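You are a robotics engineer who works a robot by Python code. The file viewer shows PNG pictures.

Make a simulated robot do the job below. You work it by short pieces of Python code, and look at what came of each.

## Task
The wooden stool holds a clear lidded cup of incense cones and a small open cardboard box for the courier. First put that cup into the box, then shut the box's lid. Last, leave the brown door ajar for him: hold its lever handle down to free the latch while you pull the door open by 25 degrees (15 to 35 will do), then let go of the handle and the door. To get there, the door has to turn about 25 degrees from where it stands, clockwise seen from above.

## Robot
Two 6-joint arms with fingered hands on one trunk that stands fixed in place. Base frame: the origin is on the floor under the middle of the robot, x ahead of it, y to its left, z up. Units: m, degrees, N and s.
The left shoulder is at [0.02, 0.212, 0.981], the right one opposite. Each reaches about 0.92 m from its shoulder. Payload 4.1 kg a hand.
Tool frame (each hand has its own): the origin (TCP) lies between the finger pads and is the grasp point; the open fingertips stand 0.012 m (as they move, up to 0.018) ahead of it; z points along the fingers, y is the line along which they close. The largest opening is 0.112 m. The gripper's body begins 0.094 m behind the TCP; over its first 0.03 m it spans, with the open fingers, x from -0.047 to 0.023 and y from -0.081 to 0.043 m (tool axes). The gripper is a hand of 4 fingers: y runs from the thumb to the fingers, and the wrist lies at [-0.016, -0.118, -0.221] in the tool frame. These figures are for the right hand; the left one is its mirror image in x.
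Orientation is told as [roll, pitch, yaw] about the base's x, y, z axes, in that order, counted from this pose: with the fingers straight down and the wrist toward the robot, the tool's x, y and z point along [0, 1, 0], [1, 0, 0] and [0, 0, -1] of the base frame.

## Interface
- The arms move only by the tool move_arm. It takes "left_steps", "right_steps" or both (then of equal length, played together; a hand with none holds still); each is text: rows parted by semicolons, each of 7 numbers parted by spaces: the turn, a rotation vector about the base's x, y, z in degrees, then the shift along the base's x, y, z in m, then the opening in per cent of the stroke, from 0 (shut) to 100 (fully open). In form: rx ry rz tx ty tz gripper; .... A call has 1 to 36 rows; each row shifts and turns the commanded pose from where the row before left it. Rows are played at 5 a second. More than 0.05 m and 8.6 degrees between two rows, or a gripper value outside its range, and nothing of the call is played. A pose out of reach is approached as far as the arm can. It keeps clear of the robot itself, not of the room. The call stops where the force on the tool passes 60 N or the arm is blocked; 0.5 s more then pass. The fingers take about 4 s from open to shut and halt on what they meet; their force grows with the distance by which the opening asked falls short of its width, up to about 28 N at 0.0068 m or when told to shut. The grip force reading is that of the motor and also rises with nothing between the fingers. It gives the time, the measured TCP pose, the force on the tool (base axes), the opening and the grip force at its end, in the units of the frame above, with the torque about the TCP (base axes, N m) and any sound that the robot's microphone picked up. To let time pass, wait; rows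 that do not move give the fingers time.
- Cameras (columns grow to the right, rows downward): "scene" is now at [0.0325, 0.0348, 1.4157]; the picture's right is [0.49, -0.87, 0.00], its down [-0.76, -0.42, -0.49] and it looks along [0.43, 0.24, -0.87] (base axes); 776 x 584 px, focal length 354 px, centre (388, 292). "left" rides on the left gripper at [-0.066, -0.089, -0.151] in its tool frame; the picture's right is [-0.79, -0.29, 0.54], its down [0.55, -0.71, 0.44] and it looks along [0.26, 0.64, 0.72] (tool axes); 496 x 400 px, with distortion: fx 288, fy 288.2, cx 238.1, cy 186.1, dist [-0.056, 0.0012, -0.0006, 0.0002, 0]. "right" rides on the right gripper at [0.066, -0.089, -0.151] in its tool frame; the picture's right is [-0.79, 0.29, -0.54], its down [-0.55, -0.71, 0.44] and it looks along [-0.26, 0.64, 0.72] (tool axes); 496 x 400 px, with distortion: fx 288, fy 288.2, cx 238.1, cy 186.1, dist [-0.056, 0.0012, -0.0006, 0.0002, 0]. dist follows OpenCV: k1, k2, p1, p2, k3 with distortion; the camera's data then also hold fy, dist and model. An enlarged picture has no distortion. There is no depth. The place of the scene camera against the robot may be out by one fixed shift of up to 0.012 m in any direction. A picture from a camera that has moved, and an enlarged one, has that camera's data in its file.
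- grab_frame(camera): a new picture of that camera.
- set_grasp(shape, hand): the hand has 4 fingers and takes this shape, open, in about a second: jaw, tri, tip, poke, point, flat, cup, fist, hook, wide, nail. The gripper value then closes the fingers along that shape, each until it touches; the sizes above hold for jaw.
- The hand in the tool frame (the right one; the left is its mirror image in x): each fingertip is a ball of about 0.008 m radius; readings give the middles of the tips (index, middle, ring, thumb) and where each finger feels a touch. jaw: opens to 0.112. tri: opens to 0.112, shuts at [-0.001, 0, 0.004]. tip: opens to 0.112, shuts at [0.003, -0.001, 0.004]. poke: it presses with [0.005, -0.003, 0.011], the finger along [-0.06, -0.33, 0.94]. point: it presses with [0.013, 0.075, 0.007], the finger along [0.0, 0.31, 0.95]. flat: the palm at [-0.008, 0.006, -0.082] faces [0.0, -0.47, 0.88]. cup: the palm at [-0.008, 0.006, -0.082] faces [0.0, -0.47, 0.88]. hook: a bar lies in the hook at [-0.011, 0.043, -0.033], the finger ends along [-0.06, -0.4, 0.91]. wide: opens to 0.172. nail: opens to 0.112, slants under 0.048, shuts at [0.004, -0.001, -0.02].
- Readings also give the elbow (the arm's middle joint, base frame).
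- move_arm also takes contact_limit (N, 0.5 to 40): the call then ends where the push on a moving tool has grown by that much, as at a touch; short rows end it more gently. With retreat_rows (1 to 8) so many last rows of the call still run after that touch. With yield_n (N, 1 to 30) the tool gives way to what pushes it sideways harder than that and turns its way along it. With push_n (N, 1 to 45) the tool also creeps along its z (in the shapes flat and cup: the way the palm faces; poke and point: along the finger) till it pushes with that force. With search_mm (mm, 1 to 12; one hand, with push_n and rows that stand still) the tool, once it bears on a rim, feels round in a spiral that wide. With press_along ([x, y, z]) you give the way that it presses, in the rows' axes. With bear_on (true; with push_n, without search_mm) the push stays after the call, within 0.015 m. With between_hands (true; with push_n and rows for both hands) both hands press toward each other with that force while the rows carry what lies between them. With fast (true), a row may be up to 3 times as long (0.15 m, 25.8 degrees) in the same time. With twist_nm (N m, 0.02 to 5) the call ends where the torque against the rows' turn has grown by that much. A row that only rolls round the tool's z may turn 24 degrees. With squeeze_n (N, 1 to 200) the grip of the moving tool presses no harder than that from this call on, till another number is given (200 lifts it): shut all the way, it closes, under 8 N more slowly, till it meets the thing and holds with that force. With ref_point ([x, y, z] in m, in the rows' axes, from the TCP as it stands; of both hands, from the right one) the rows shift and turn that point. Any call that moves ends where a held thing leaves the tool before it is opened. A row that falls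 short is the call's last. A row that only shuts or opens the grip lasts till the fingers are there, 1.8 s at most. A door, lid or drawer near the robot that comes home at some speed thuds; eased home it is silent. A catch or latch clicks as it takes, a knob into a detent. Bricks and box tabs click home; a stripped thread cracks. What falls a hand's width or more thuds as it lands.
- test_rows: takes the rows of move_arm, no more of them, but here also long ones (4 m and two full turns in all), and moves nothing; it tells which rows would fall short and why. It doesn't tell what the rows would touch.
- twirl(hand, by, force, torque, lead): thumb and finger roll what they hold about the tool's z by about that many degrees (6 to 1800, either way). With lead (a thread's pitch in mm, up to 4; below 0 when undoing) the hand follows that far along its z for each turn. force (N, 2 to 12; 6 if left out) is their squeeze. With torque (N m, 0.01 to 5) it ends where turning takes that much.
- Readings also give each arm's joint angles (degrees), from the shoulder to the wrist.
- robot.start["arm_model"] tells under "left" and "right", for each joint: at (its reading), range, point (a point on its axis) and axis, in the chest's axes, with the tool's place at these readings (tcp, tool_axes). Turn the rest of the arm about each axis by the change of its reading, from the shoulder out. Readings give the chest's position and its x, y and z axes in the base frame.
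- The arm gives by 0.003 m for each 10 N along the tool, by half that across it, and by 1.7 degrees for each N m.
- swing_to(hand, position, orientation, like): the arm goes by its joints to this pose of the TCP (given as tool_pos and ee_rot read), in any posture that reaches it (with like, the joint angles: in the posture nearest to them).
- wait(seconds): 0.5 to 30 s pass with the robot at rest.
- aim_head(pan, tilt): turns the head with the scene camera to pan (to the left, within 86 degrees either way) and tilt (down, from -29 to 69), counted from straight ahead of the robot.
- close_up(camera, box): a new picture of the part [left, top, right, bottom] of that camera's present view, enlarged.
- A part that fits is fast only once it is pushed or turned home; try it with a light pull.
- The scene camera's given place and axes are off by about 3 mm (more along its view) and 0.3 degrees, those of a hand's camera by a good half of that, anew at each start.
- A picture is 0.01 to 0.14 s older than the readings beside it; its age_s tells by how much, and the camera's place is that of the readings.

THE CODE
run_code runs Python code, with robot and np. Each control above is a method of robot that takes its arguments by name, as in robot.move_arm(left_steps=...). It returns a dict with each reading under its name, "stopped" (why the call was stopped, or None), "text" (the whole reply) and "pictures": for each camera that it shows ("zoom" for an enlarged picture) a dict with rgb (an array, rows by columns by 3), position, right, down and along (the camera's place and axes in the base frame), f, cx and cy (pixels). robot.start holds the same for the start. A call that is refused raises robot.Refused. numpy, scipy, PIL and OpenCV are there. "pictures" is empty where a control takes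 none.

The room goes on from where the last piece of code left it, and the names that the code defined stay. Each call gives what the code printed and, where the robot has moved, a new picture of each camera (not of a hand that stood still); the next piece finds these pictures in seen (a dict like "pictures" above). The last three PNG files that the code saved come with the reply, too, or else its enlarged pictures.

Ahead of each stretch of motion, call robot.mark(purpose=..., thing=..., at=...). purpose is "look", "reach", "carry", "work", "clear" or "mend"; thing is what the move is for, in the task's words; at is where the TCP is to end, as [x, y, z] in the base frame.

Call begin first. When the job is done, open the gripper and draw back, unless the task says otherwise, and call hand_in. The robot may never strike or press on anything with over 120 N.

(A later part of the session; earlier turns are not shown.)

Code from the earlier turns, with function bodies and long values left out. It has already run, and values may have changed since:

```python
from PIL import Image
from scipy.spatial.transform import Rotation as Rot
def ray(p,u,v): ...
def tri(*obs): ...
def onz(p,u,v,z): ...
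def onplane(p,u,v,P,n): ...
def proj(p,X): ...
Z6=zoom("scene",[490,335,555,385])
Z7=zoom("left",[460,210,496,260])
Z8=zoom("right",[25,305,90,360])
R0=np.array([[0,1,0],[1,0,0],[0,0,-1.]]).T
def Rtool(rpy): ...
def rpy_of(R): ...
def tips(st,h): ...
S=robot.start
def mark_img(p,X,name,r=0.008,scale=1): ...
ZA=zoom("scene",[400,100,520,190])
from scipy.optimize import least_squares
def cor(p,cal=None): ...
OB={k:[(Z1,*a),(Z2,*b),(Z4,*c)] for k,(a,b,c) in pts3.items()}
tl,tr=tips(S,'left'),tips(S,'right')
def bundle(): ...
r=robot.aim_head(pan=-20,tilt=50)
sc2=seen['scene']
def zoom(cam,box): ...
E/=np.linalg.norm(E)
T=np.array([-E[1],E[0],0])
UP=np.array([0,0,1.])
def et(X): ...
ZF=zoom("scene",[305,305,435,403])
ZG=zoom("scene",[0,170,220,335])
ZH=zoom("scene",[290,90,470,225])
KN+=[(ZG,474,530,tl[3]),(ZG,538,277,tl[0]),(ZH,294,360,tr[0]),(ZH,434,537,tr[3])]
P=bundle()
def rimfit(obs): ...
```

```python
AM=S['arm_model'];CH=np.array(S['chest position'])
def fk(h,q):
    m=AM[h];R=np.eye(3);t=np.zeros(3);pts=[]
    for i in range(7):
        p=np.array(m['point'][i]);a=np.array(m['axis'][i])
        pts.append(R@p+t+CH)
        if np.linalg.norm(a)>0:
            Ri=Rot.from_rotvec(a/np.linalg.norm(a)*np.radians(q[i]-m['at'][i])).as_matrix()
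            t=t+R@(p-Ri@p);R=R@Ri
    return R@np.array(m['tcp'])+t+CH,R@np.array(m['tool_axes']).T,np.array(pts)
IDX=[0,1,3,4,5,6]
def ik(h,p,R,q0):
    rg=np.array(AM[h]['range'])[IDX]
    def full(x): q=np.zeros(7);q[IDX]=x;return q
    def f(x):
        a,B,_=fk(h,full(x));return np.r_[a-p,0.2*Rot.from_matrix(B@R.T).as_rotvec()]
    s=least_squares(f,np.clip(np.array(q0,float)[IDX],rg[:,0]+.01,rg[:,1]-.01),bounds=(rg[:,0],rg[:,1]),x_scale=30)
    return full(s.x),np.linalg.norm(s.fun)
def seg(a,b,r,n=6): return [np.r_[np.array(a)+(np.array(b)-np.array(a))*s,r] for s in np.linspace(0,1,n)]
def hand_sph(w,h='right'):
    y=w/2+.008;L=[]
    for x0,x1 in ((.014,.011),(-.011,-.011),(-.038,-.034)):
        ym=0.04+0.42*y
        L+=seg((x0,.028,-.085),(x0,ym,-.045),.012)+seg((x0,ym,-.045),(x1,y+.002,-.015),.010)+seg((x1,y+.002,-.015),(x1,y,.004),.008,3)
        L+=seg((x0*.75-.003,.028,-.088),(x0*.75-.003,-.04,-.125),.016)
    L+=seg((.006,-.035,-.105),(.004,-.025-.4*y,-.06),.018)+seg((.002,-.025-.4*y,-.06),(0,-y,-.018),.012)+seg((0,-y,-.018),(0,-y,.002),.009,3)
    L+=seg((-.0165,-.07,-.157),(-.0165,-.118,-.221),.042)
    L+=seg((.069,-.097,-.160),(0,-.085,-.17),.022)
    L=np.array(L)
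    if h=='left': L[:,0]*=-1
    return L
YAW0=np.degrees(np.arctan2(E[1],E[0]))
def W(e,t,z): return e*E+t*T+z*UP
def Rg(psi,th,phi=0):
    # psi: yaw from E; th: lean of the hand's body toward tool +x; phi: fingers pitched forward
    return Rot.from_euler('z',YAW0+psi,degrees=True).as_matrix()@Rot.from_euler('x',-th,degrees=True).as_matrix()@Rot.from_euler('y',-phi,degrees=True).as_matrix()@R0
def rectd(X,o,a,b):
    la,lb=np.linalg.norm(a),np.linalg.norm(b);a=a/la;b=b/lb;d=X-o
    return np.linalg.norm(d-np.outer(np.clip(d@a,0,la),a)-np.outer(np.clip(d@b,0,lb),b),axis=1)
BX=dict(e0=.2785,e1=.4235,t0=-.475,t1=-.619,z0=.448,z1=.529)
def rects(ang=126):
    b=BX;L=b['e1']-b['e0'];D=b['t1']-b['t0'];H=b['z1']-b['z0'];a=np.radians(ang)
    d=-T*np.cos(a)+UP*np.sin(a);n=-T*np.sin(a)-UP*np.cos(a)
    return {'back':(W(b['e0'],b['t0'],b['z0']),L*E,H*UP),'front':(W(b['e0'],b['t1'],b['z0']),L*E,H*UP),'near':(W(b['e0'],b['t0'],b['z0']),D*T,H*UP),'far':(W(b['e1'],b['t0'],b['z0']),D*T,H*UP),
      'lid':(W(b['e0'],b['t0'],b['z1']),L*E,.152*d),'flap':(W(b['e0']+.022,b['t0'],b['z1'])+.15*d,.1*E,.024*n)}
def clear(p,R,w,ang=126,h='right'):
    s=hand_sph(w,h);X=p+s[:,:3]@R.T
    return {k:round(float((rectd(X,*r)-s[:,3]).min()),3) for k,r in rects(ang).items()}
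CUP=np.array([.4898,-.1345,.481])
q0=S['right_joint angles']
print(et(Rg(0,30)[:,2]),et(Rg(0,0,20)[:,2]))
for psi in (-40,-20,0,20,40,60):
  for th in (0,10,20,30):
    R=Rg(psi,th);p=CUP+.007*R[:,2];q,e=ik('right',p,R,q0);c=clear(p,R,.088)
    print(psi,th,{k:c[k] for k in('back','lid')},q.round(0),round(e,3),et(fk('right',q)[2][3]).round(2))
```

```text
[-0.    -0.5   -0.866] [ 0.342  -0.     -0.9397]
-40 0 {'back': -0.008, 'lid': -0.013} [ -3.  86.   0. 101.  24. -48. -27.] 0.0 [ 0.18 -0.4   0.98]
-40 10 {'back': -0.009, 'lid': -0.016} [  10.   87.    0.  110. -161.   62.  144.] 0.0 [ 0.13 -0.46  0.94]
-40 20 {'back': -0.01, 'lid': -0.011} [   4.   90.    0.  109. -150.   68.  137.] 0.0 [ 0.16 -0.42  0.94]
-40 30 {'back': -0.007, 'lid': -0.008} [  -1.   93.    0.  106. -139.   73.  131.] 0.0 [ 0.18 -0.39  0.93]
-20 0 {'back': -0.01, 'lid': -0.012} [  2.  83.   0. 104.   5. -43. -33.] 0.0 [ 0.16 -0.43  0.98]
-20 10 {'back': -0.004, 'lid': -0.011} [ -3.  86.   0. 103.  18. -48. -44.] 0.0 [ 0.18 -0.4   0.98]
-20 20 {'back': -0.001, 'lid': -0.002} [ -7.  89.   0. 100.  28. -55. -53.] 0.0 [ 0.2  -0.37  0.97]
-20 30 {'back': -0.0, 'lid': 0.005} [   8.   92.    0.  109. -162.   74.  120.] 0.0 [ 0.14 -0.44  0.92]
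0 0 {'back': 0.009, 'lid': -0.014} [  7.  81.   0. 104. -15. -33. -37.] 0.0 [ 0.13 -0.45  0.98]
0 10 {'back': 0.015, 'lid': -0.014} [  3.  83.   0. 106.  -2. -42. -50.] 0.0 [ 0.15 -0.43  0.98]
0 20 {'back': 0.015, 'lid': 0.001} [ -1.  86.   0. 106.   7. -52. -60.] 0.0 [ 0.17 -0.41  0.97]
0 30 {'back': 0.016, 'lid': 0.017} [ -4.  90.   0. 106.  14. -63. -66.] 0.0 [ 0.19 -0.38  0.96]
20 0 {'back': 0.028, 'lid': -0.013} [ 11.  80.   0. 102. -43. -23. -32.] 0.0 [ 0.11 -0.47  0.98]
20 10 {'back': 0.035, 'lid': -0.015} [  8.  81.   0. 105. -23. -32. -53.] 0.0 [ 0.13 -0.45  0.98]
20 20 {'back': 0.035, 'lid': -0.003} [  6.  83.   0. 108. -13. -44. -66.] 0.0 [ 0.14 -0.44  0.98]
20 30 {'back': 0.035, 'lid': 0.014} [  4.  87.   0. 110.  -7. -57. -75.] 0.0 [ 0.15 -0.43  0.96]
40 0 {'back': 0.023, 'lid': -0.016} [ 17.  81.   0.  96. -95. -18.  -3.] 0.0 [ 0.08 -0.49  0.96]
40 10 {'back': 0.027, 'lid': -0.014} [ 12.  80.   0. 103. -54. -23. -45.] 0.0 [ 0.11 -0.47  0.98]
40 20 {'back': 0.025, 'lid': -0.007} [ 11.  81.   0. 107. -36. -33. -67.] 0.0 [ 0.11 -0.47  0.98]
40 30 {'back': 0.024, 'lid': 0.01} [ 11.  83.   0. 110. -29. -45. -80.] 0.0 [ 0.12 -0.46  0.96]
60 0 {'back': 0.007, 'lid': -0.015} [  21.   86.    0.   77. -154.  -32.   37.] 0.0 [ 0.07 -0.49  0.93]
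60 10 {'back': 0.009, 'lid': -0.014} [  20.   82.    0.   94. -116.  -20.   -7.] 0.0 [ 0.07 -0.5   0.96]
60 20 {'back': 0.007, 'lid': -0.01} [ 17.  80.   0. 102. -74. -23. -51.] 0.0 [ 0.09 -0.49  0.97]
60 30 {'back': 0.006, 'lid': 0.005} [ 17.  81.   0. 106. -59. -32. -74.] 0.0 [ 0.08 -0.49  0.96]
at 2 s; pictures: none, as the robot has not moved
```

```python
for th,phi in ((30,0),(28,10),(25,0),(33,0)):
  for psi0 in (10,20):
    R=Rg(psi0,th,phi);print('grasp',th,phi,psi0,clear(CUP+.007*R[:,2],R,.088))
  for psi in (10,25,40,55,70,90):
    best=None
    for e in np.arange(.325,.385,.005):
      for t in np.arange(-.575,-.53,.005):
        R=Rg(psi,th,phi);p=W(e,t,.483)+.007*R[:,2];c=clear(p,R,.08);m=min(c.values())
        if best is None or m>best[0]: best=(m,e,t,c,p)
    q,er=ik('right',best[4],R,[4,87,0,90,-20,-45,-75])
    print(th,phi,psi,np.round(best[:3],3),best[3],q.round(0),round(er,3))
```

```text
grasp 30 0 10 {'back': 0.025, 'front': 0.169, 'near': 0.05, 'far': 0.074, 'lid': 0.016, 'flap': 0.054}
grasp 30 0 20 {'back': 0.035, 'front': 0.175, 'near': 0.042, 'far': 0.076, 'lid': 0.014, 'flap': 0.056}
30 0 10 [ 0.001  0.35  -0.575] {'back': 0.035, 'front': 0.01, 'near': 0.005, 'far': 0.001, 'lid': 0.028, 'flap': 0.082} [  9.  86.   0.  80.  -7. -30. -70.] 0.0
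30 0 25 [ 0.001  0.35  -0.575] {'back': 0.031, 'front': 0.011, 'near': 0.001, 'far': 0.002, 'lid': 0.031, 'flap': 0.112} [ 14.  85.   0.  81. -35. -27. -59.] 0.0
30 0 40 [ 0.001  0.355 -0.575] {'back': 0.025, 'front': 0.001, 'near': 0.004, 'far': 0.001, 'lid': 0.028, 'flap': 0.135} [ 20.  86.   0.  78. -72. -25. -40.] 0.0
30 0 55 [ 0.004  0.355 -0.56 ] {'back': 0.006, 'front': 0.008, 'near': 0.006, 'far': 0.004, 'lid': 0.013, 'flap': 0.139} [  24.   88.    0.   69. -111.  -30.  -17.] 0.0
30 0 70 [ 0.003  0.35  -0.56 ] {'back': 0.006, 'front': 0.003, 'near': 0.006, 'far': 0.016, 'lid': 0.014, 'flap': 0.14} [  27.   95.    0.   45. -143.  -49.    4.] 0.0
30 0 90 [ 0.003  0.34  -0.55 ] {'back': 0.003, 'front': 0.007, 'near': 0.004, 'far': 0.041, 'lid': 0.004, 'flap': 0.134} [  27.  105.    0.   18. -158.  -72.    4.] 0.014
grasp 28 10 10 {'back': 0.029, 'front': 0.173, 'near': 0.046, 'far': 0.076, 'lid': 0.013, 'flap': 0.062}
grasp 28 10 20 {'back': 0.037, 'front': 0.171, 'near': 0.037, 'far': 0.079, 'lid': 0.011, 'flap': 0.063}
28 10 10 [ 0.002  0.355 -0.575] {'back': 0.039, 'front': 0.014, 'near': 0.002, 'far': 0.006, 'lid': 0.039, 'flap': 0.111} [ 15.  87.   0.  82. -30. -37. -53.] 0.0
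28 10 25 [-0.001  0.355 -0.575] {'back': 0.034, 'front': 0.008, 'near': -0.001, 'far': 0.003, 'lid': 0.035, 'flap': 0.139} [ 20.  87.   0.  79. -61. -33. -40.] 0.0
28 10 40 [-0.002  0.355 -0.575] {'back': 0.027, 'front': -0.001, 'near': -0.002, 'far': 0.003, 'lid': 0.029, 'flap': 0.15} [  26.   90.    0.   67. -102.  -36.  -15.] 0.0
28 10 55 [ 0.002  0.355 -0.565] {'back': 0.015, 'front': 0.002, 'near': 0.002, 'far': 0.007, 'lid': 0.017, 'flap': 0.148} [  29.   98.    0.   42. -134.  -52.    8.] 0.0
28 10 70 [ 0.005  0.35  -0.555] {'back': 0.007, 'front': 0.005, 'near': 0.005, 'far': 0.019, 'lid': 0.009, 'flap': 0.145} [  29.  106.    0.   20. -147.  -69.   13.] 0.014
28 10 90 [ 0.003  0.34  -0.545] {'back': 0.005, 'front': 0.003, 'near': 0.007, 'far': 0.044, 'lid': 0.005, 'flap': 0.137} [  27.  105.    0.   18. -158.  -77.    5.] 0.038
grasp 25 0 10 {'back': 0.025, 'front': 0.169, 'near': 0.051, 'far': 0.074, 'lid': 0.007, 'flap': 0.049}
grasp 25 0 20 {'back': 0.035, 'front': 0.176, 'near': 0.042, 'far': 0.076, 'lid': 0.005, 'flap': 0.054}
25 0 10 [ 0.     0.345 -0.575] {'back': 0.042, 'front': 0.009, 'near': 0.0, 'far': 0.005, 'lid': 0.038, 'flap': 0.096} [ 10.  85.   0.  79. -13. -25. -62.] 0.0
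25 0 25 [ 0.     0.35  -0.575] {'back': 0.036, 'front': 0.011, 'near': 0.002, 'far': 0.0, 'lid': 0.036, 'flap': 0.12} [ 15.  85.   0.  80. -45. -22. -48.] 0.0
25 0 40 [ 0.003  0.35  -0.57 ] {'back': 0.022, 'front': 0.006, 'near': 0.003, 'far': 0.004, 'lid': 0.025, 'flap': 0.137} [ 21.  86.   0.  76. -85. -23. -25.] 0.0
25 0 55 [ 0.006  0.35  -0.56 ] {'back': 0.007, 'front': 0.008, 'near': 0.006, 'far': 0.009, 'lid': 0.013, 'flap': 0.139} [  25.   89.    0.   63. -127.  -32.    1.] 0.0
25 0 70 [ 0.003  0.345 -0.56 ] {'back': 0.007, 'front': 0.003, 'near': 0.007, 'far': 0.021, 'lid': 0.014, 'flap': 0.141} [  27.   98.    0.   35. -151.  -55.   15.] 0.0
25 0 90 [ 0.003  0.335 -0.55 ] {'back': 0.003, 'front': 0.007, 'near': 0.006, 'far': 0.045, 'lid': 0.004, 'flap': 0.134} [  26.  104.    0.   17. -162.  -73.    9.] 0.016
grasp 33 0 10 {'back': 0.026, 'front': 0.17, 'near': 0.05, 'far': 0.075, 'lid': 0.021, 'flap': 0.055}
grasp 33 0 20 {'back': 0.036, 'front': 0.174, 'near': 0.041, 'far': 0.076, 'lid': 0.019, 'flap': 0.057}
33 0 10 [ 0.002  0.35  -0.575] {'back': 0.031, 'front': 0.01, 'near': 0.004, 'far': 0.002, 'lid': 0.027, 'flap': 0.076} [  9.  87.   0.  80.  -5. -34. -73.] 0.0
33 0 25 [-0.     0.35  -0.575] {'back': 0.029, 'front': 0.01, 'near': -0.0, 'far': 0.004, 'lid': 0.029, 'flap': 0.107} [ 14.  85.   0.  82. -31. -30. -65.] 0.0
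33 0 40 [ 0.002  0.355 -0.57 ] {'back': 0.019, 'front': 0.005, 'near': 0.002, 'far': 0.002, 'lid': 0.022, 'flap': 0.127} [ 19.  86.   0.  80. -63. -28. -50.] 0.0
33 0 55 [ 0.003  0.355 -0.565] {'back': 0.01, 'front': 0.003, 'near': 0.003, 'far': 0.005, 'lid': 0.017, 'flap': 0.142} [  24.   88.    0.   71. -104.  -31.  -25.] 0.0
33 0 70 [ 0.003  0.35  -0.56 ] {'back': 0.005, 'front': 0.003, 'near': 0.003, 'far': 0.017, 'lid': 0.014, 'flap': 0.139} [  28.   94.    0.   50. -138.  -46.   -4.] 0.0
33 0 90 [ 0.003  0.345 -0.55 ] {'back': 0.003, 'front': 0.007, 'near': 0.005, 'far': 0.036, 'lid': 0.004, 'flap': 0.135} [  28.  105.    0.   18. -155.  -71.    1.] 0.013
at 2 s; pictures: none, as the robot has not moved
```

```python
robot.mark(purpose="reach",thing="clear lidded cup of incense cones",at=[0.492,-0.137,0.475])
r=robot.set_grasp(shape="tri",hand="right")
def show(r,h='right'):
    print(r.get('time_s'),'stopped:',r['stopped']);
    for k in r:
        if k.startswith(h) : print('  ',k,r[k])
    for k in r:
        if not k.startswith(('left','right','chest','head')) and k not in('text','pictures','stopped','time_s'): print('  ',k,r[k])
show(r)
ZI=zoom("scene",[310,110,440,230]);ZJ=zoom("right",[150,90,450,390])
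```

```text
2.5 stopped: None
   right_tool_pos [0.5257, -0.1879, 1.1009]
   right_ee_rot [0.0, -0.1, 0.0]
   right_ft_force [-0.4, -0.4, -0.5]
   right_torque [-0.01, 0.0, 0.01]
   right_gripper_width 0.1117
   right_finger_force 0.1
   right_shape tri
   right_fingertips [[0.0124, 0.0629, 0.004], [-0.0113, 0.0636, 0.0032], [-0.0265, -0.0186, -0.0375], [-0.0007, -0.0635, 0.0019]]
   right_joint angles [-24.2, 12.2, 0.0, 101.3, -44.0, 45.6, 43.3]
   right_elbow [0.124, -0.2923, 1.33]
at 2 s; pictures: scene, 021_zoom.png, 022_zoom.png
```

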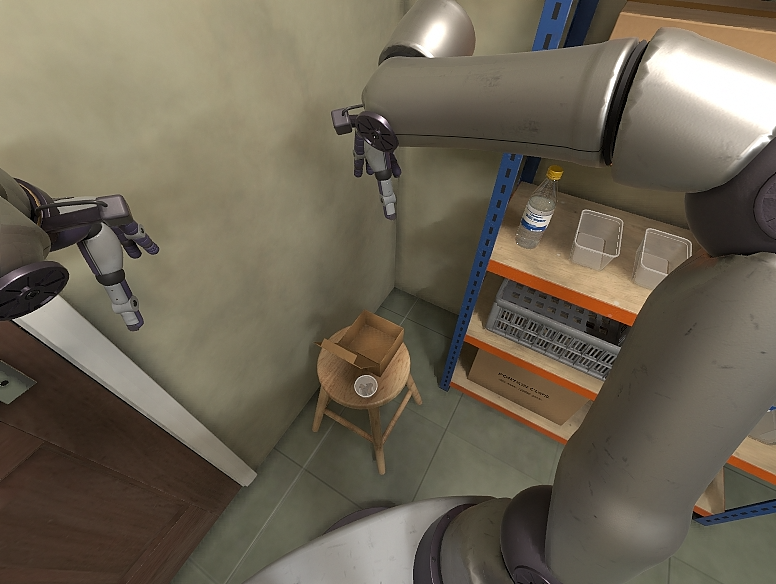

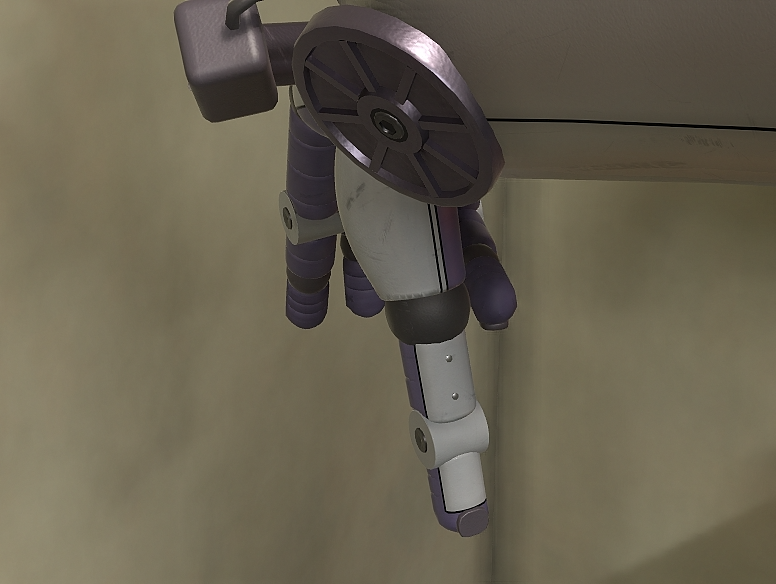

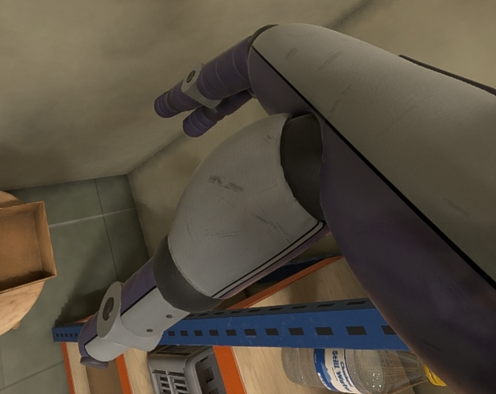

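```python
def totool(st,h,X): return Rtool(st[h+'_ee_rot']).T@(X-np.array(st[h+'_tool_pos']))
def T3(*o): return tri(*[(cor(p),u,v) for p,u,v in o])
for nm,a,b in (('ipip',(190,77),(287,217)),('tip',(108,308),(421,440)),('tmcp',(187,277),(428,305)),('itip',(166,104),(307,310))):
    X,e=T3((ZJ,*a),(ZI,*b));print(nm,totool(r,'right',X),e)
lp=S['pictures']['left']
for nm,a,b,c in (('ipip',(503,213),(535,10),(213,150)),('tip',(477,470),(257,388),(273,324))):
    X,e=T3((ZG,*a),(ZA,*b),(lp,*c));print(nm,totool(r,'left',X),e)
```

```text
ipip [ 0.0243  0.038  -0.0457] [0.0001 0.0001]
tip [ 0.0126 -0.0594 -0.0222] [0.0001 0.0001]
tmcp [ 0.0085 -0.0518 -0.0618] [0.001 0.001]
itip [0.012  0.0664 0.007 ] [0.0002 0.0002]
ipip [-0.0205  0.0471 -0.0414] [0.0006 0.0004 0.0007]
tip [-0.0103 -0.0565 -0.02  ] [0.0003 0.0006 0.0009]
at 2 s; pictures: none, as the robot has not moved
```

```python
def hand_sph(w,h='right',ring=False):
    y=w/2+.008;L=[]
    for x0,x1,ym in ((.014,.011,.05),(-.011,-.011,.04+.42*y),(-.038,-.034,.04+.42*y)):
        if x0<-.03 and not ring:
            L+=seg((x0,.028,-.085),(-.036,.022,-.035),.012)+seg((-.036,.022,-.035),(-.03,-.003,-.026),.01,3)+seg((-.03,-.003,-.026),(-.0265,-.0186,-.0375),.009,3)
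        else:
            L+=seg((x0,.028,-.085),(x0,ym,-.045),.011)+seg((x0,ym,-.045),(x1,y+.002,-.015),.010)+seg((x1,y+.002,-.015),(x1,y,.004),.008,3)
        L+=seg((x0*.75-.003,.028,-.088),(x0*.75-.003,-.04,-.125),.016)
    L+=seg((.006,-.035,-.105),(.006,-.026-.4*y,-.062),.017)+seg((.004,-.026-.4*y,-.06),(0,-y,-.02),.011)+seg((0,-y,-.02),(0,-y,.002),.009,3)
    L+=seg((-.0165,-.07,-.157),(-.0165,-.118,-.221),.042)
    L+=seg((.069,-.097,-.160),(0,-.085,-.17),.022)
    L=np.array(L)
    if h=='left': L[:,0]*=-1
    return L
for th,phi in ((28,0),):
  for psi0 in (10,20,30):
    R=Rg(psi0,th,phi);print('grasp',th,phi,psi0,clear(CUP+.007*R[:,2],R,.088))
  for psi in (10,20,30,40,50):
    best=None
    for e in np.arange(.325,.385,.0025):
      for t in np.arange(-.575,-.53,.0025):
        R=Rg(psi,th,phi);p=W(e,t,.483)+.007*R[:,2];c=clear(p,R,.076);m=min(c.values())
        if best is None or m>best[0]: best=(m,e,t,c,p)
    q,er=ik('right',best[4],R,[4,87,0,90,-20,-45,-75])
    print(th,phi,psi,np.round(best[:3],3),best[3],q.round(0),round(er,3))
RG=Rg(20,28);PG=CUP+.007*RG[:,2]
PRE=PG+W(-.075,.035,.085)
qpre,er=ik('right',PRE,RG,[4,87,0,110,-7,-57,-75]);print(qpre,er,PRE,rpy_of(RG),clear(PRE,RG,.112))
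for s in np.linspace(0,1,11):
    q=np.array(q0)*(1-s)+qpre*s;p,R,pts=fk('right',q);X=p+hand_sph(.112)[:,:3]@R.T
    print(round(s,1),et(p).round(3),'emax',et(X)[:,0].max().round(3),'tmin',et(X)[:,1].min().round(3),'elbow',et(pts[3]).round(2),'wrist',et(pts[5]).round(2),min(clear(p,R,.112).values()))
```

```text
grasp 28 0 10 {'back': 0.031, 'front': 0.175, 'near': 0.033, 'far': 0.087, 'lid': 0.012, 'flap': 0.052}
grasp 28 0 20 {'back': 0.031, 'front': 0.175, 'near': 0.034, 'far': 0.092, 'lid': 0.01, 'flap': 0.055}
grasp 28 0 30 {'back': 0.032, 'front': 0.167, 'near': 0.032, 'far': 0.1, 'lid': 0.008, 'flap': 0.057}
28 0 10 [ 0.005  0.35  -0.575] {'back': 0.039, 'front': 0.016, 'near': 0.005, 'far': 0.005, 'lid': 0.03, 'flap': 0.087} [  9.  86.   0.  79.  -9. -28. -67.] 0.0
28 0 20 [ 0.005  0.353 -0.575] {'back': 0.036, 'front': 0.015, 'near': 0.005, 'far': 0.007, 'lid': 0.036, 'flap': 0.105} [ 12.  85.   0.  80. -28. -26. -59.] 0.0
28 0 30 [ 0.008  0.358 -0.575] {'back': 0.035, 'front': 0.008, 'near': 0.008, 'far': 0.008, 'lid': 0.035, 'flap': 0.122} [ 16.  85.   0.  79. -50. -24. -48.] 0.0
28 0 40 [ 0.01   0.36  -0.568] {'back': 0.026, 'front': 0.01, 'near': 0.01, 'far': 0.011, 'lid': 0.026, 'flap': 0.129} [ 19.  86.   0.  77. -75. -24. -35.] 0.0
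28 0 50 [ 0.012  0.363 -0.56 ] {'back': 0.016, 'front': 0.012, 'near': 0.014, 'far': 0.012, 'lid': 0.019, 'flap': 0.136} [  22.   88.    0.   71. -104.  -27.  -17.] 0.0
[  3.2375  75.5069   0.     135.9217  -6.3578 -70.2888 -75.4399] 2.738310270063955e-12 [ 0.4126 -0.1572  0.5598] [-28.       0.      59.7249] {'back': 0.098, 'front': 0.228, 'near': 0.099, 'far': 0.17, 'lid': 0.028, 'flap': 0.049}
0.0 [ 0.284 -0.48   1.101] emax 0.341 tmin -0.531 elbow [-0.09 -0.3   1.33] wrist [ 0.18 -0.42  1.32] 0.432
0.1 [ 0.318 -0.465  1.031] emax 0.382 tmin -0.512 elbow [-0.05 -0.32  1.32] wrist [ 0.21 -0.43  1.26] 0.36
0.2 [ 0.341 -0.449  0.961] emax 0.408 tmin -0.493 elbow [-0.02 -0.33  1.3 ] wrist [ 0.23 -0.44  1.19] 0.285
0.3 [ 0.355 -0.433  0.893] emax 0.422 tmin -0.474 elbow [ 0.02 -0.35  1.28] wrist [ 0.24 -0.44  1.12] 0.217
0.4 [ 0.359 -0.418  0.829] emax 0.426 tmin -0.456 elbow [ 0.05 -0.36  1.26] wrist [ 0.24 -0.44  1.05] 0.153
0.5 [ 0.356 -0.406  0.77 ] emax 0.421 tmin -0.44 elbow [ 0.07 -0.38  1.23] wrist [ 0.23 -0.43  0.98] 0.091
0.6 [ 0.344 -0.396  0.715] emax 0.409 tmin -0.429 elbow [ 0.09 -0.4   1.19] wrist [ 0.21 -0.42  0.92] 0.037
0.7 [ 0.324 -0.39   0.666] emax 0.389 tmin -0.417 elbow [ 0.11 -0.41  1.16] wrist [ 0.18 -0.41  0.87] 0.011
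0.8 [ 0.296 -0.387  0.623] emax 0.36 tmin -0.41 elbow [ 0.13 -0.42  1.11] wrist [ 0.15 -0.39  0.83] -0.008
0.9 [ 0.26  -0.385  0.587] emax 0.324 tmin -0.406 elbow [ 0.13 -0.43  1.07] wrist [ 0.11 -0.37  0.79] -0.011
1.0 [ 0.217 -0.385  0.56 ] emax 0.281 tmin -0.407 elbow [ 0.14 -0.44  1.03] wrist [ 0.08 -0.34  0.76] 0.028
at 2 s; pictures: none, as the robot has not moved
```

```python
RG=Rg(20,30);PG=CUP+.007*RG[:,2]
for pre in ((.22,-.36,.70),(.23,-.35,.68),(.24,-.35,.72),(.21,-.37,.66),(.25,-.32,.68)):
    PRE=W(*pre)
    qpre,er=ik('right',PRE,RG,[4,87,0,110,-7,-57,-75]);m=[]
    for s in np.linspace(0,1,21):
        q=np.array(q0)*(1-s)+qpre*s;p,R,pts=fk('right',q);m.append(min(clear(p,R,.112).values()))
    print(pre,qpre.round(0),round(er,4),min(m),[min(clear(PRE*(1-s)+s*(PG+W(-.015,.028,.04)),RG,.09).values()) for s in np.linspace(0,1,6)])
```

```text
(0.22, -0.36, 0.7) [-15.  54.   0. 147.   9. -59. -69.] 0.0143 0.047 [0.052, 0.022, 0.014, -0.004, 0.008, 0.018]
(0.23, -0.35, 0.68) [-16.  60.   0. 147.   8. -66. -67.] 0.0066 0.044 [0.044, 0.027, 0.006, 0.004, 0.011, 0.018]
(0.24, -0.35, 0.72) [-20.  52.   0. 147.  12. -58. -67.] 0.0065 0.073 [0.074, 0.037, 0.021, -0.004, 0.008, 0.018]
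(0.21, -0.37, 0.66) [ -8.  61.   0. 147.   3. -68. -71.] 0.0088 0.016 [0.021, 0.018, 0.005, 0.001, 0.01, 0.018]
(0.25, -0.32, 0.68) [-23.  63.   0. 147.  12. -70. -63.] 0.0 0.074 [0.071, 0.044, 0.018, 0.014, 0.017, 0.018]
at 2 s; pictures: none, as the robot has not moved
```

```python
PRE=W(.268,-.31,.655)
qpre,er=ik('right',PRE,RG,[4,87,0,110,-7,-57,-75]);m=[]
for s in np.linspace(0,1,21):
    q=np.array(q0)*(1-s)+qpre*s;p,R,pts=fk('right',q);m.append(min(clear(p,R,.112).values()))
print(qpre,er,min(m))
assert min(m)>.05 and er<1e-4
robot.mark(purpose="reach",thing="clear lidded cup of incense cones",at=[float(x) for x in PG])
r=robot.swing_to(hand="right",position=[float(x) for x in PRE],orientation=[float(x) for x in rpy_of(RG)],like=[float(x) for x in qpre])
show(r)
```

```text
[-24.401   68.2467   0.     141.8372  13.0281 -69.6532 -62.0202] 9.870867357561772e-13 0.065
5.6 stopped: None
   right_tool_pos [0.4042, -0.0672, 0.6549]
   right_ee_rot [-30.0, 0.0, 59.6]
   right_ft_force [0.4, 0.0, 0.1]
   right_torque [0.01, 0.05, -0.01]
   right_gripper_width 0.1117
   right_finger_force 0.0
   right_shape tri
   right_fingertips [[0.0124, 0.0629, 0.004], [-0.0113, 0.0636, 0.0032], [-0.0265, -0.021, -0.0446], [-0.0007, -0.0635, 0.0019]]
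   right_joint angles [-24.4, 68.2, 0.0, 141.9, 13.1, -69.8, -62.0]
   right_elbow [0.3487, -0.1063, 1.1278]
at 6 s; pictures: scene, right
```

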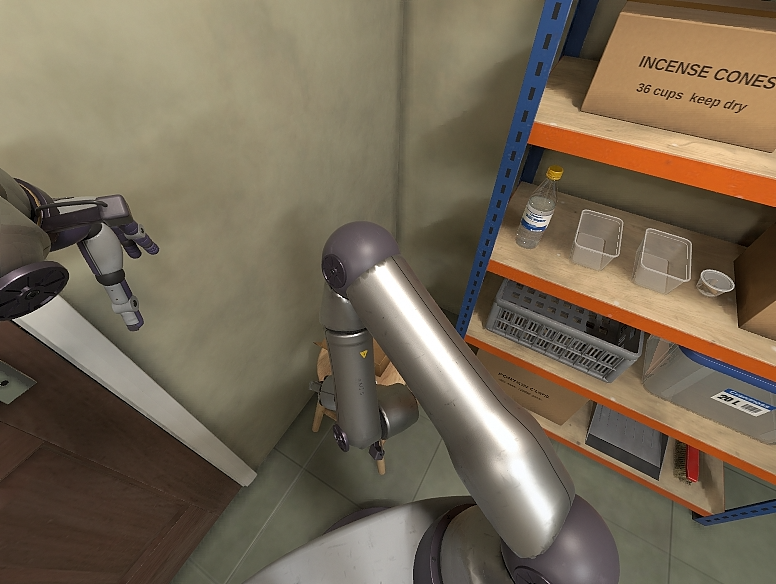

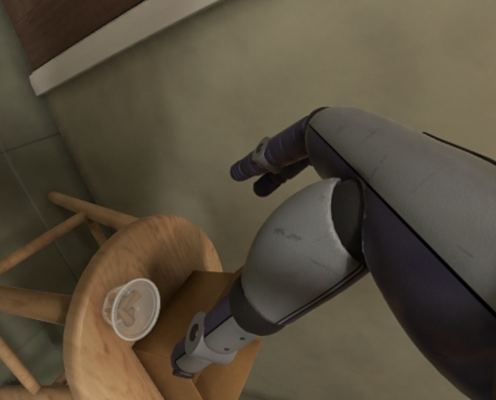

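```python
ZK=zoom("right",[85,255,215,360])
q=cor(ZK)
ring=np.array([[.4898+.0335*np.cos(a),-.1345+.0335*np.sin(a),.4844] for a in np.linspace(0,6.28,24)])
mark_img(q,np.r_[ring,[P['cup dot'],P['base near hinge'],P['hinge near'],W(.4235,-.475,.448)]],'a.png',r=0.0003)
Image.fromarray(ZK['rgb']).resize((992,int(2*ZK['rgb'].shape[0])),Image.LANCZOS).save('b.png')
```

```text
at 6 s; pictures: a.png, b.png
```

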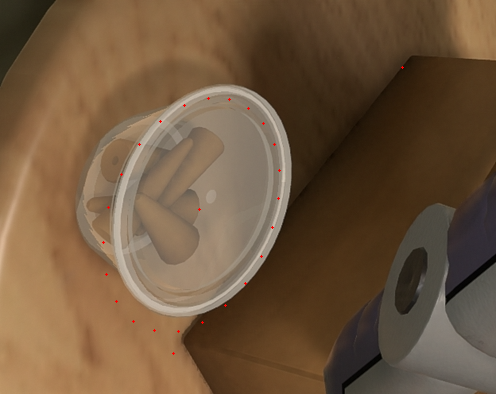

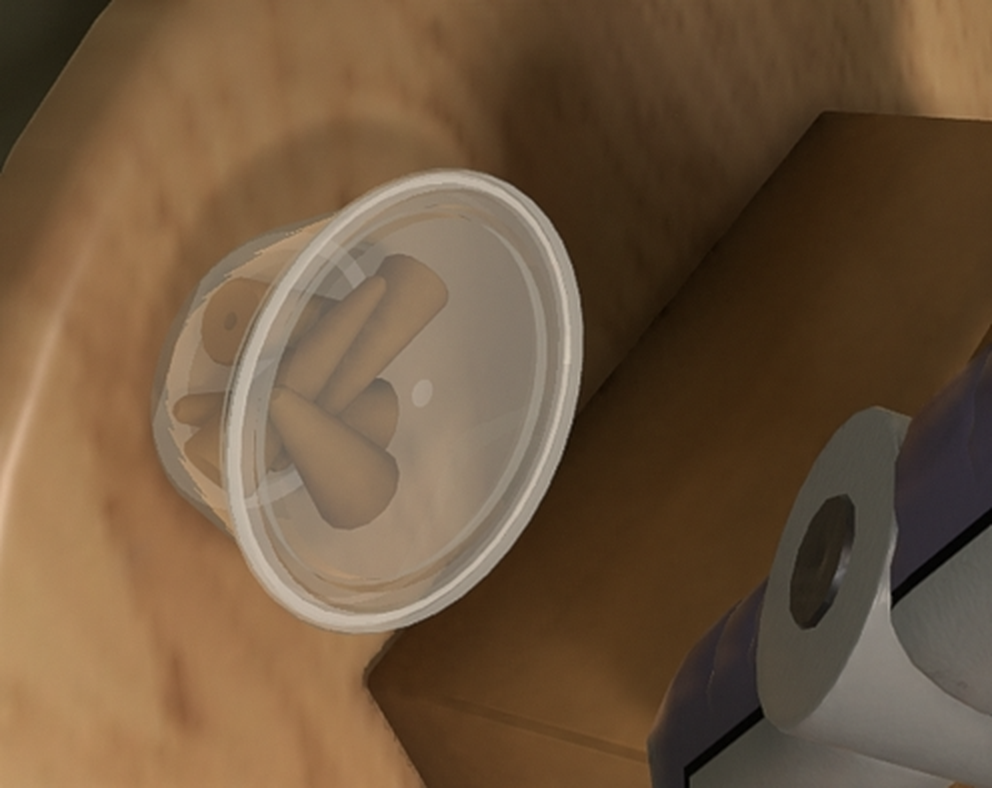

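```python
OB['cup dot'].append((ZK,211,196.5));OB['base near hinge'].append((ZK,182.5,341))
rp=seen['right'];rp['cam']='right'
P=bundle()
for k in P: print(k,et(P[k]))
print(rimfit([(Z6,192,262),(Z6,310,145),(Z6,481,300),(Z6,365,421),(Z7,228,197),(Z7,365,96),(Z7,425,334),(Z8,106,190),(Z8,195,282),(Z8,330,205),(ZF,295,485),(ZF,363,417),(ZF,434,478),(ZF,364,546),(ZK,225,84.5),(ZK,291.5,175),(ZK,180,316),(ZK,112,228)]))
print(et(onz(cor(ZK),412,56,P['base near hinge'][2])))
```

```text
scene [ 0.0011 -0.0001  0.0054] [ 0.1155  0.5213 -0.4537]
right [ 0.0027  0.0026 -0.0003] [-0.0213  0.2109  0.0108]
left [ 0.0016  0.0004 -0.0054] [ 0.1638 -0.1424 -0.1635]
box far right top [ 0.7162 -0.2029  0.5349] [0.0019 0.0011 0.0027]
lid tip far [ 0.5688 -0.0246  0.6565] [0.0013 0.0007 0.0022]
lid tip near [ 0.4579 -0.1178  0.6546] [0.001  0.0006 0.0019]
flap end far [ 0.5637 -0.0535  0.6673] [0.0013 0.0007 0.0021]
flap end near [ 0.4866 -0.1169  0.6689] [0.001  0.0006 0.0019]
floor far right [ 0.719  -0.2054  0.4507] [0.0021 0.0012 0.0035]
box near right top [ 0.6067 -0.2955  0.5333] [0.0017 0.0012 0.0031]
hinge near [ 0.5145 -0.1855  0.5319] [0.0011 0.0007 0.0025]
hinge far [ 0.6273 -0.0943  0.527 ] [0.0016 0.0008 0.0032]
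cup dot [ 0.4868 -0.1324  0.4897] [0.0012 0.0007 0.0017]
plate tr [0.4568 0.3843 1.0797] [0.0019 0.0023 0.0017]
plate tl [0.4318 0.4158 1.0788] [0.0017 0.0024 0.0016]
plate br [0.4578 0.3849 0.9301] [0.002  0.0025 0.0028]
plate bl [0.4315 0.4147 0.9303] [0.0018 0.0026 0.0027]
key [0.4438 0.3993 0.9643] [0.0019 0.0025 0.0025]
F corner [ 1.203  -0.5051  0.0001] [0.002  0.0021 0.001 ]
F cross [ 0.9944 -0.4838  0.    ] [0.0016 0.0017 0.001 ]
F wall1 [ 1.107 -0.39   0.   ] [0.0019 0.0018 0.001 ]
F wall2 [ 1.0896 -0.5971  0.    ] [0.0019 0.002  0.001 ]
base near hinge [ 0.5146 -0.1845  0.4535] [0.0013 0.0006 0.0017]
chi2 64.15241935376598 100
box far right top [ 0.4212 -0.6137  0.5349]
lid tip far [ 0.4217 -0.3825  0.6565]
lid tip near [ 0.2769 -0.3833  0.6546]
flap end far [ 0.3994 -0.4014  0.6673]
flap end near [ 0.2995 -0.4009  0.6689]
floor far right [ 0.4217 -0.6175  0.4507]
box near right top [ 0.2777 -0.615   0.5333]
hinge near [ 0.2772 -0.4715  0.5319]
hinge far [ 0.4222 -0.4735  0.527 ]
cup dot [ 0.2898 -0.4129  0.4897]
plate tr [0.597  0.0036 1.0797]
plate tl [0.5978 0.0438 1.0788]
plate br [0.598  0.0035 0.9301]
plate bl [0.5969 0.0432 0.9303]
key [0.5965 0.0235 0.9643]
F corner [ 0.6024 -1.1574  0.0001]
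F cross [ 0.4556 -1.0076  0.    ]
F wall1 [ 0.6021 -1.0075  0.    ]
F wall2 [ 0.4564 -1.1556  0.    ]
base near hinge [ 0.2779 -0.4708  0.4535]
(array([ 0.487 , -0.1329,  0.4892,  0.0334]), np.float64(0.0010526108685227076))
[ 0.4231 -0.4712  0.4535]
at 6 s; pictures: none, as the robot has not moved
```

```python
from scipy.interpolate import PchipInterpolator, CubicSpline
from scipy.spatial.transform import Slerp
BX.update(e0=.2775,e1=.4222,t0=-.4715,t1=-.615,z0=.453,z1=.533)
CUP=np.array([.487,-.1327,.487]);PG=CUP+.010*RG[:,2]
def pose(r,h='right'): return np.array(r[h+'_tool_pos'],float),Rtool(r[h+'_ee_rot'])
def path(wps,step=.03,rstep=6,ease=True,n=None):
    # wps: list of (p,R,grip); smooth path through them
    Pn=np.array([w[0] for w in wps]);Rs=Rot.from_matrix([w[1] for w in wps]);G=[w[2] for w in wps]
    d=[max(np.linalg.norm(Pn[i+1]-Pn[i])/step,np.degrees((Rs[i+1]*Rs[i].inv()).magnitude())/rstep,1e-3) for i in range(len(wps)-1)]
    s=np.r_[0,np.cumsum(d)];N=n or int(np.ceil(s[-1]*(1.35 if ease else 1)))
    u=np.linspace(0,1,N+1)
    if ease: u=.35*u+.65*(3*u**2-2*u**3)
    u=np.clip(u*s[-1],0,s[-1])
    return list(zip(PchipInterpolator(s,Pn)(u),Slerp(s,Rs)(u).as_matrix(),np.interp(u,s,G)))
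def rows(pl):
    out=[]
    for (p0,Ra,_),(p1,Rb,g) in zip(pl[:-1],pl[1:]):
        rv=np.degrees(Rot.from_matrix(Rb@Ra.T).as_rotvec());d=p1-p0
        out.append("%.3f %.3f %.3f %.5f %.5f %.5f %.1f"%(*rv,*d,g))
    return "; ".join(out)
p,R=pose(r)
pl=path([(p,R,100),(PG+W(-.018,.036,.055),RG,82),(PG,RG,82)],step=.02)
print(len(pl),[min(clear(p,R,g*.00112).values()) for p,R,g in pl])
print(robot.test_rows(right_steps=rows(pl))['text'])
r=robot.move_arm(right_steps=rows(pl));show(r)
```

```text
16 [0.06, 0.054, 0.046, 0.037, 0.028, 0.024, 0.022, 0.021, 0.02, 0.016, 0.015, 0.015, 0.015, 0.014, 0.013, 0.013]
every row is in reach
right fingertips at the last pose, as now bent (base frame): [[0.516, -0.076, 0.469], [0.534, -0.085, 0.481], [0.482, -0.154, 0.531], [0.46, -0.191, 0.477]]
9.0 stopped: None
   right_tool_pos [0.4898, -0.134, 0.479]
   right_ee_rot [-30.0, -0.1, 59.7]
   right_ft_force [0.3, 0.7, 0.4]
   right_torque [0.03, -0.01, 0.0]
   right_gripper_width 0.0922
   right_finger_force 0.0
   right_shape tri
   right_fingertips [[0.0115, 0.0547, 0.0037], [-0.011, 0.0529, 0.0043], [-0.0269, -0.0226, -0.0459], [0.0001, -0.055, 0.0041]]
   right_joint angles [3.2, 86.0, 0.0, 111.4, -6.6, -58.0, -75.1]
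   right_elbow [0.3939, -0.2273, 0.965]
   right joints allow a turn about the tool's z of [300.0, -50.0]
at 9 s; pictures: scene, right
```

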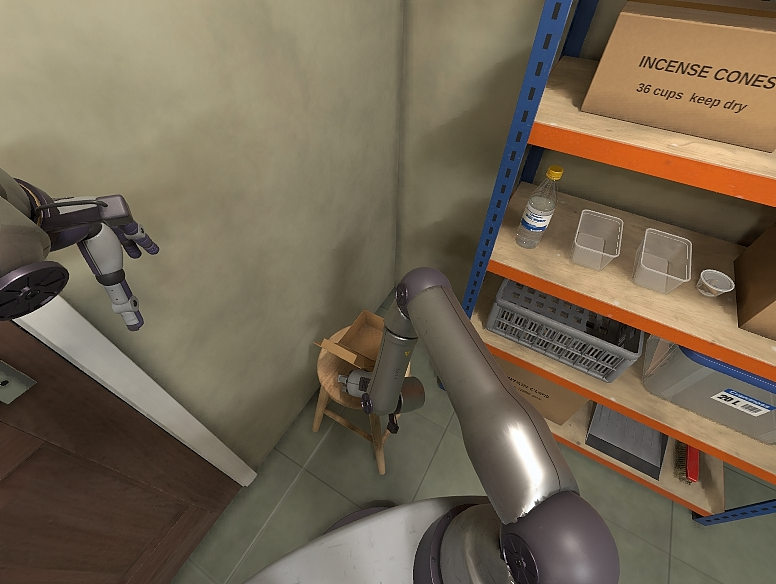

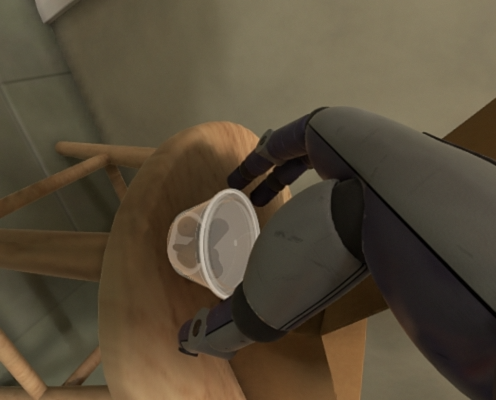

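```python
ZL=zoom("right",[150,160,310,310])
q=cor(ZL)
ring=np.array([[.487+.0335*np.cos(a),-.1327+.0335*np.sin(a),.4892] for a in np.linspace(0,6.28,24)])
mark_img(q,np.r_[ring,[P['cup dot']],tips(r,'right')],'a.png',r=0.0003)
ZM=zoom("scene",[305,305,435,403])
mark_img(cor(ZM),np.array([P[k] for k in ('lid tip far','lid tip near','box far right top','flap end far')]),'b.png',r=.0005)
```

```text
at 9 s; pictures: a.png, b.png
```

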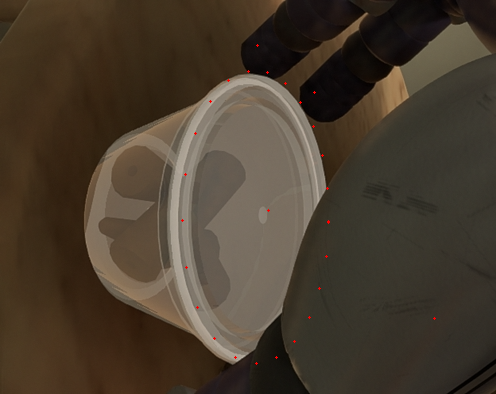

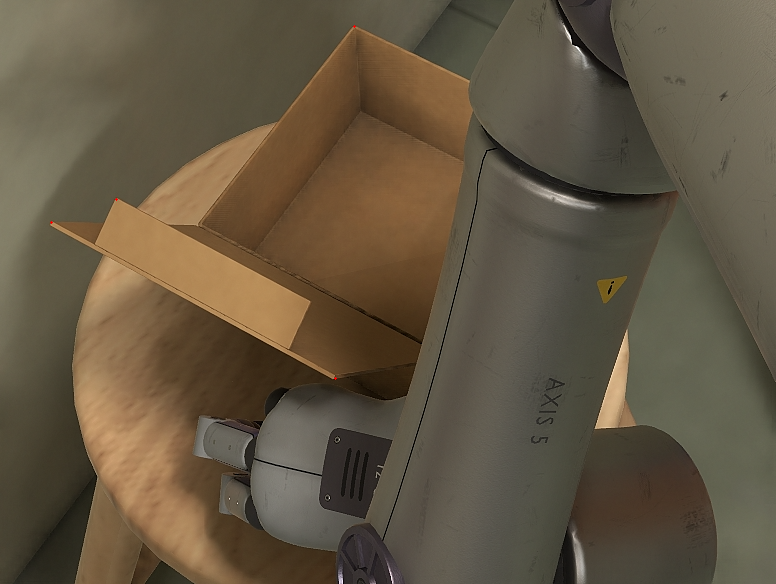

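```python
r=robot.move_arm(right_steps="0 0 0 0 0 0 0; 0 0 0 0 0 0 0",squeeze_n=5);show(r)
```

```text
11.3 stopped: None
   right_tool_pos [0.4898, -0.134, 0.4792]
   right_ee_rot [-30.0, -0.1, 59.7]
   right_ft_force [0.5, -0.2, -0.1]
   right_mean force [0.03, -0.02, -0.01]
   right_torque [0.0, 0.01, 0.04]
   right_gripper_width 0.0548
   right_finger_force 4.5
   right_shape tri
   right_fingertips [[0.0091, 0.0318, 0.004], [-0.0111, 0.0326, 0.0038], [-0.027, -0.0235, -0.0556], [0.0002, -0.039, 0.0025]]
   right_touch [[0.0068, 0.0289, -0.0037], [-0.0093, 0.03, -0.0013], None, [-0.0013, -0.0345, -0.0049]]
   right_joint angles [3.2, 86.0, 0.0, 111.4, -6.6, -58.0, -75.0]
   right_elbow [0.3939, -0.2273, 0.965]
   right joints allow a turn about the tool's z of [300.0, -50.0]
at 11 s; pictures: scene, right
```

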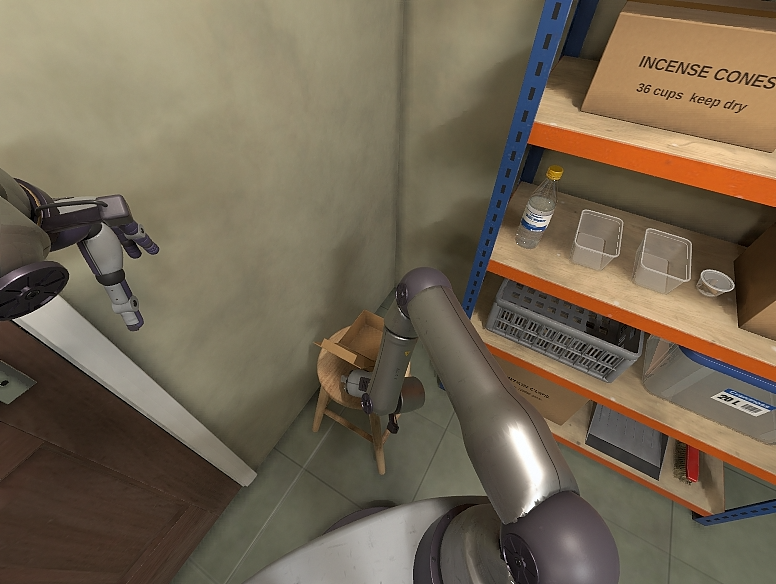

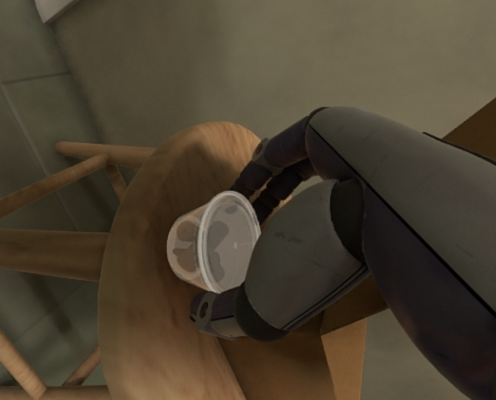

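```python
p,R=pose(r)
CT=R.T@(np.array([.4865,-.1345,.4885])-p);CU=R.T@UP   # cup top centre and its axis in the tool frame
def cup_pts(p,R):
    c=p+R@CT;a=np.linspace(0,6.28,24)
    return np.r_[c+np.c_[.0335*np.cos(a),.0335*np.sin(a),0*a],c+np.c_[.023*np.cos(a),.023*np.sin(a),0*a-.036]]
def cupclear(p,R): return round(min(rectd(cup_pts(p,R),*x).min() for x in rects().values()),3)
def axis6(h,q):
    q2=np.array(q,float);q2[5]+=1;return Rot.from_matrix(fk(h,q2)[1]@fk(h,q)[1].T).as_rotvec()/np.radians(1)
RP=Rg(46,30)
best=[]
for e in np.arange(.34,.375,.002):
  for t in np.arange(-.58,-.54,.002):
    pp=W(e,t,.481);best.append((min(min(clear(pp,RP,.072).values()),cupclear(pp,RP)),e,t))
print(sorted(best)[-5:])
PP=W(sorted(best)[-1][1],sorted(best)[-1][2],.481)
print(clear(PP,RP,.072),cupclear(PP,RP))
for dz in (0,.02,.04,.06,.08): print(dz,clear(PP+dz*UP,RP,.055),cupclear(PP+dz*UP,RP))
ABV=PP+W(-.004,.004,.092)
pl=path([(p,R,0),(W(.268,-.405,.498),R,0),(W(.212,-.415,.54),Rg(24,30),0),(W(.215,-.49,.578),Rg(32,30),0),(W(.29,-.552,.588),Rg(42,30),0),(ABV,RP,0)],step=.025)
q=r['right_joint angles']
for p_,R_,g in pl:
    q,er=ik('right',p_,R_,q);pts=fk('right',q)[2];a=axis6('right',q)
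    print(et(p_).round(3),min(clear(p_,R_,.055).values()),cupclear(p_,R_),q.round(0),round(er,4),et(pts[5]+.11*a).round(2),et(pts[5]-.11*a).round(2),et(pts[3]).round(2))
print(robot.test_rows(right_steps=rows(pl))['text'])
```

```text
[(0.011, np.float64(0.36400000000000005), np.float64(-0.5619999999999999)), (0.011, np.float64(0.36400000000000005), np.float64(-0.5599999999999999)), (0.011, np.float64(0.36400000000000005), np.float64(-0.5579999999999999)), (0.011, np.float64(0.36400000000000005), np.float64(-0.5559999999999999)), (0.011, np.float64(0.36400000000000005), np.float64(-0.5539999999999999))]
{'back': 0.011, 'front': 0.02, 'near': 0.012, 'far': 0.011, 'lid': 0.013, 'flap': 0.124} 0.028
0 {'back': 0.011, 'front': 0.026, 'near': 0.014, 'far': 0.017, 'lid': 0.013, 'flap': 0.124} 0.028
0.02 {'back': 0.011, 'front': 0.026, 'near': 0.021, 'far': 0.017, 'lid': 0.011, 'flap': 0.119} 0.028
0.04 {'back': 0.019, 'front': 0.026, 'near': 0.034, 'far': 0.017, 'lid': 0.019, 'flap': 0.106} 0.028
0.06 {'back': 0.033, 'front': 0.026, 'near': 0.049, 'far': 0.019, 'lid': 0.031, 'flap': 0.095} 0.033
0.08 {'back': 0.046, 'front': 0.035, 'near': 0.059, 'far': 0.031, 'lid': 0.042, 'flap': 0.086} 0.038
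[ 0.291 -0.416  0.479] 0.014 0.024 [  3.  86.   0. 111.  -7. -58. -75.] 0.0 [ 0.21 -0.28  0.72] [ 0.09 -0.45  0.64] [ 0.16 -0.43  0.96]
[ 0.285 -0.412  0.484] 0.016 0.027 [  3.  86.   0. 113.  -7. -59. -75.] 0.0 [ 0.2  -0.28  0.73] [ 0.08 -0.44  0.64] [ 0.16 -0.43  0.97]
[ 0.277 -0.408  0.49 ] 0.018 0.032 [  3.  85.   0. 116.  -6. -61. -75.] 0.0 [ 0.19 -0.28  0.73] [ 0.07 -0.44  0.65] [ 0.15 -0.43  0.97]
[ 0.267 -0.405  0.499] 0.02 0.037 [  3.  84.   0. 119.  -7. -63. -76.] 0.0 [ 0.18 -0.27  0.74] [ 0.06 -0.44  0.66] [ 0.15 -0.43  0.98]
[ 0.254 -0.403  0.508] 0.019 0.041 [  5.  82.   0. 123.  -8. -65. -77.] 0.0 [ 0.17 -0.27  0.75] [ 0.05 -0.44  0.66] [ 0.15 -0.44  0.98]
[ 0.237 -0.404  0.52 ] 0.018 0.043 [  7.  80.   0. 127. -10. -66. -79.] 0.0 [ 0.15 -0.28  0.77] [ 0.03 -0.44  0.67] [ 0.13 -0.45  0.99]
[ 0.221 -0.409  0.532] 0.025 0.045 [  9.  77.   0. 130. -12. -66. -81.] 0.0 [ 0.13 -0.29  0.78] [ 0.01 -0.44  0.68] [ 0.12 -0.47  1.  ]
[ 0.21  -0.419  0.543] 0.031 0.046 [ 12.  74.   0. 132. -15. -64. -82.] 0.0 [ 0.12 -0.3   0.79] [ 0.   -0.46  0.69] [ 0.1  -0.48  1.02]
[ 0.204 -0.438  0.556] 0.024 0.044 [ 15.  70.   0. 132. -20. -59. -83.] 0.0 [ 0.11 -0.33  0.81] [-0.   -0.48  0.71] [ 0.07 -0.49  1.03]
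[ 0.204 -0.463  0.567] 0.022 0.046 [ 18.  66.   0. 130. -24. -52. -82.] 0.0 [ 0.11 -0.35  0.82] [-0.   -0.52  0.72] [ 0.05 -0.5   1.05]
[ 0.211 -0.485  0.576] 0.029 0.049 [ 19.  64.   0. 128. -29. -46. -80.] 0.0 [ 0.11 -0.38  0.82] [ 0.01 -0.55  0.73] [ 0.04 -0.5   1.07]
[ 0.225 -0.498  0.58 ] 0.027 0.039 [ 19.  63.   0. 124. -33. -42. -77.] 0.0 [ 0.11 -0.39  0.82] [ 0.03 -0.57  0.74] [ 0.03 -0.5   1.07]
[ 0.243 -0.513  0.584] 0.028 0.029 [ 19.  63.   0. 120. -39. -37. -73.] 0.0 [ 0.12 -0.41  0.82] [ 0.06 -0.6   0.75] [ 0.03 -0.5   1.07]
[ 0.261 -0.528  0.586] 0.037 0.027 [ 19.  63.   0. 115. -45. -33. -67.] 0.0 [ 0.13 -0.42  0.82] [ 0.09 -0.63  0.75] [ 0.04 -0.5   1.07]
[ 0.279 -0.543  0.588] 0.043 0.028 [ 19.  64.   0. 111. -53. -30. -61.] 0.0 [ 0.14 -0.44  0.81] [ 0.12 -0.65  0.76] [ 0.04 -0.5   1.07]
[ 0.293 -0.554  0.588] 0.045 0.028 [ 19.  65.   0. 107. -61. -28. -54.] 0.0 [ 0.14 -0.45  0.8 ] [ 0.14 -0.67  0.77] [ 0.04 -0.51  1.06]
[ 0.308 -0.559  0.586] 0.043 0.027 [ 19.  66.   0. 103. -65. -27. -50.] 0.0 [ 0.15 -0.46  0.79] [ 0.17 -0.68  0.78] [ 0.04 -0.5   1.05]
[ 0.324 -0.558  0.583] 0.044 0.031 [ 18.  68.   0. 100. -68. -26. -46.] 0.0 [ 0.16 -0.46  0.79] [ 0.19 -0.68  0.78] [ 0.05 -0.5   1.05]
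[ 0.339 -0.555  0.579] 0.047 0.04 [ 17.  69.   0.  98. -70. -26. -44.] 0.0 [ 0.17 -0.46  0.78] [ 0.21 -0.68  0.78] [ 0.06 -0.5   1.04]
[ 0.351 -0.552  0.576] 0.046 0.043 [ 16.  70.   0.  96. -71. -25. -42.] 0.0 [ 0.17 -0.46  0.77] [ 0.23 -0.68  0.78] [ 0.07 -0.49  1.03]
[ 0.36  -0.55   0.573] 0.043 0.044 [ 15.  71.   0.  94. -73. -25. -41.] 0.0 [ 0.18 -0.46  0.77] [ 0.24 -0.67  0.78] [ 0.07 -0.49  1.03]
every row is in reach
right fingertips at the last pose, as now bent (base frame): [[0.627, -0.162, 0.564], [0.644, -0.162, 0.574], [0.624, -0.217, 0.635], [0.629, -0.233, 0.57]]
at 11 s; pictures: scene
```

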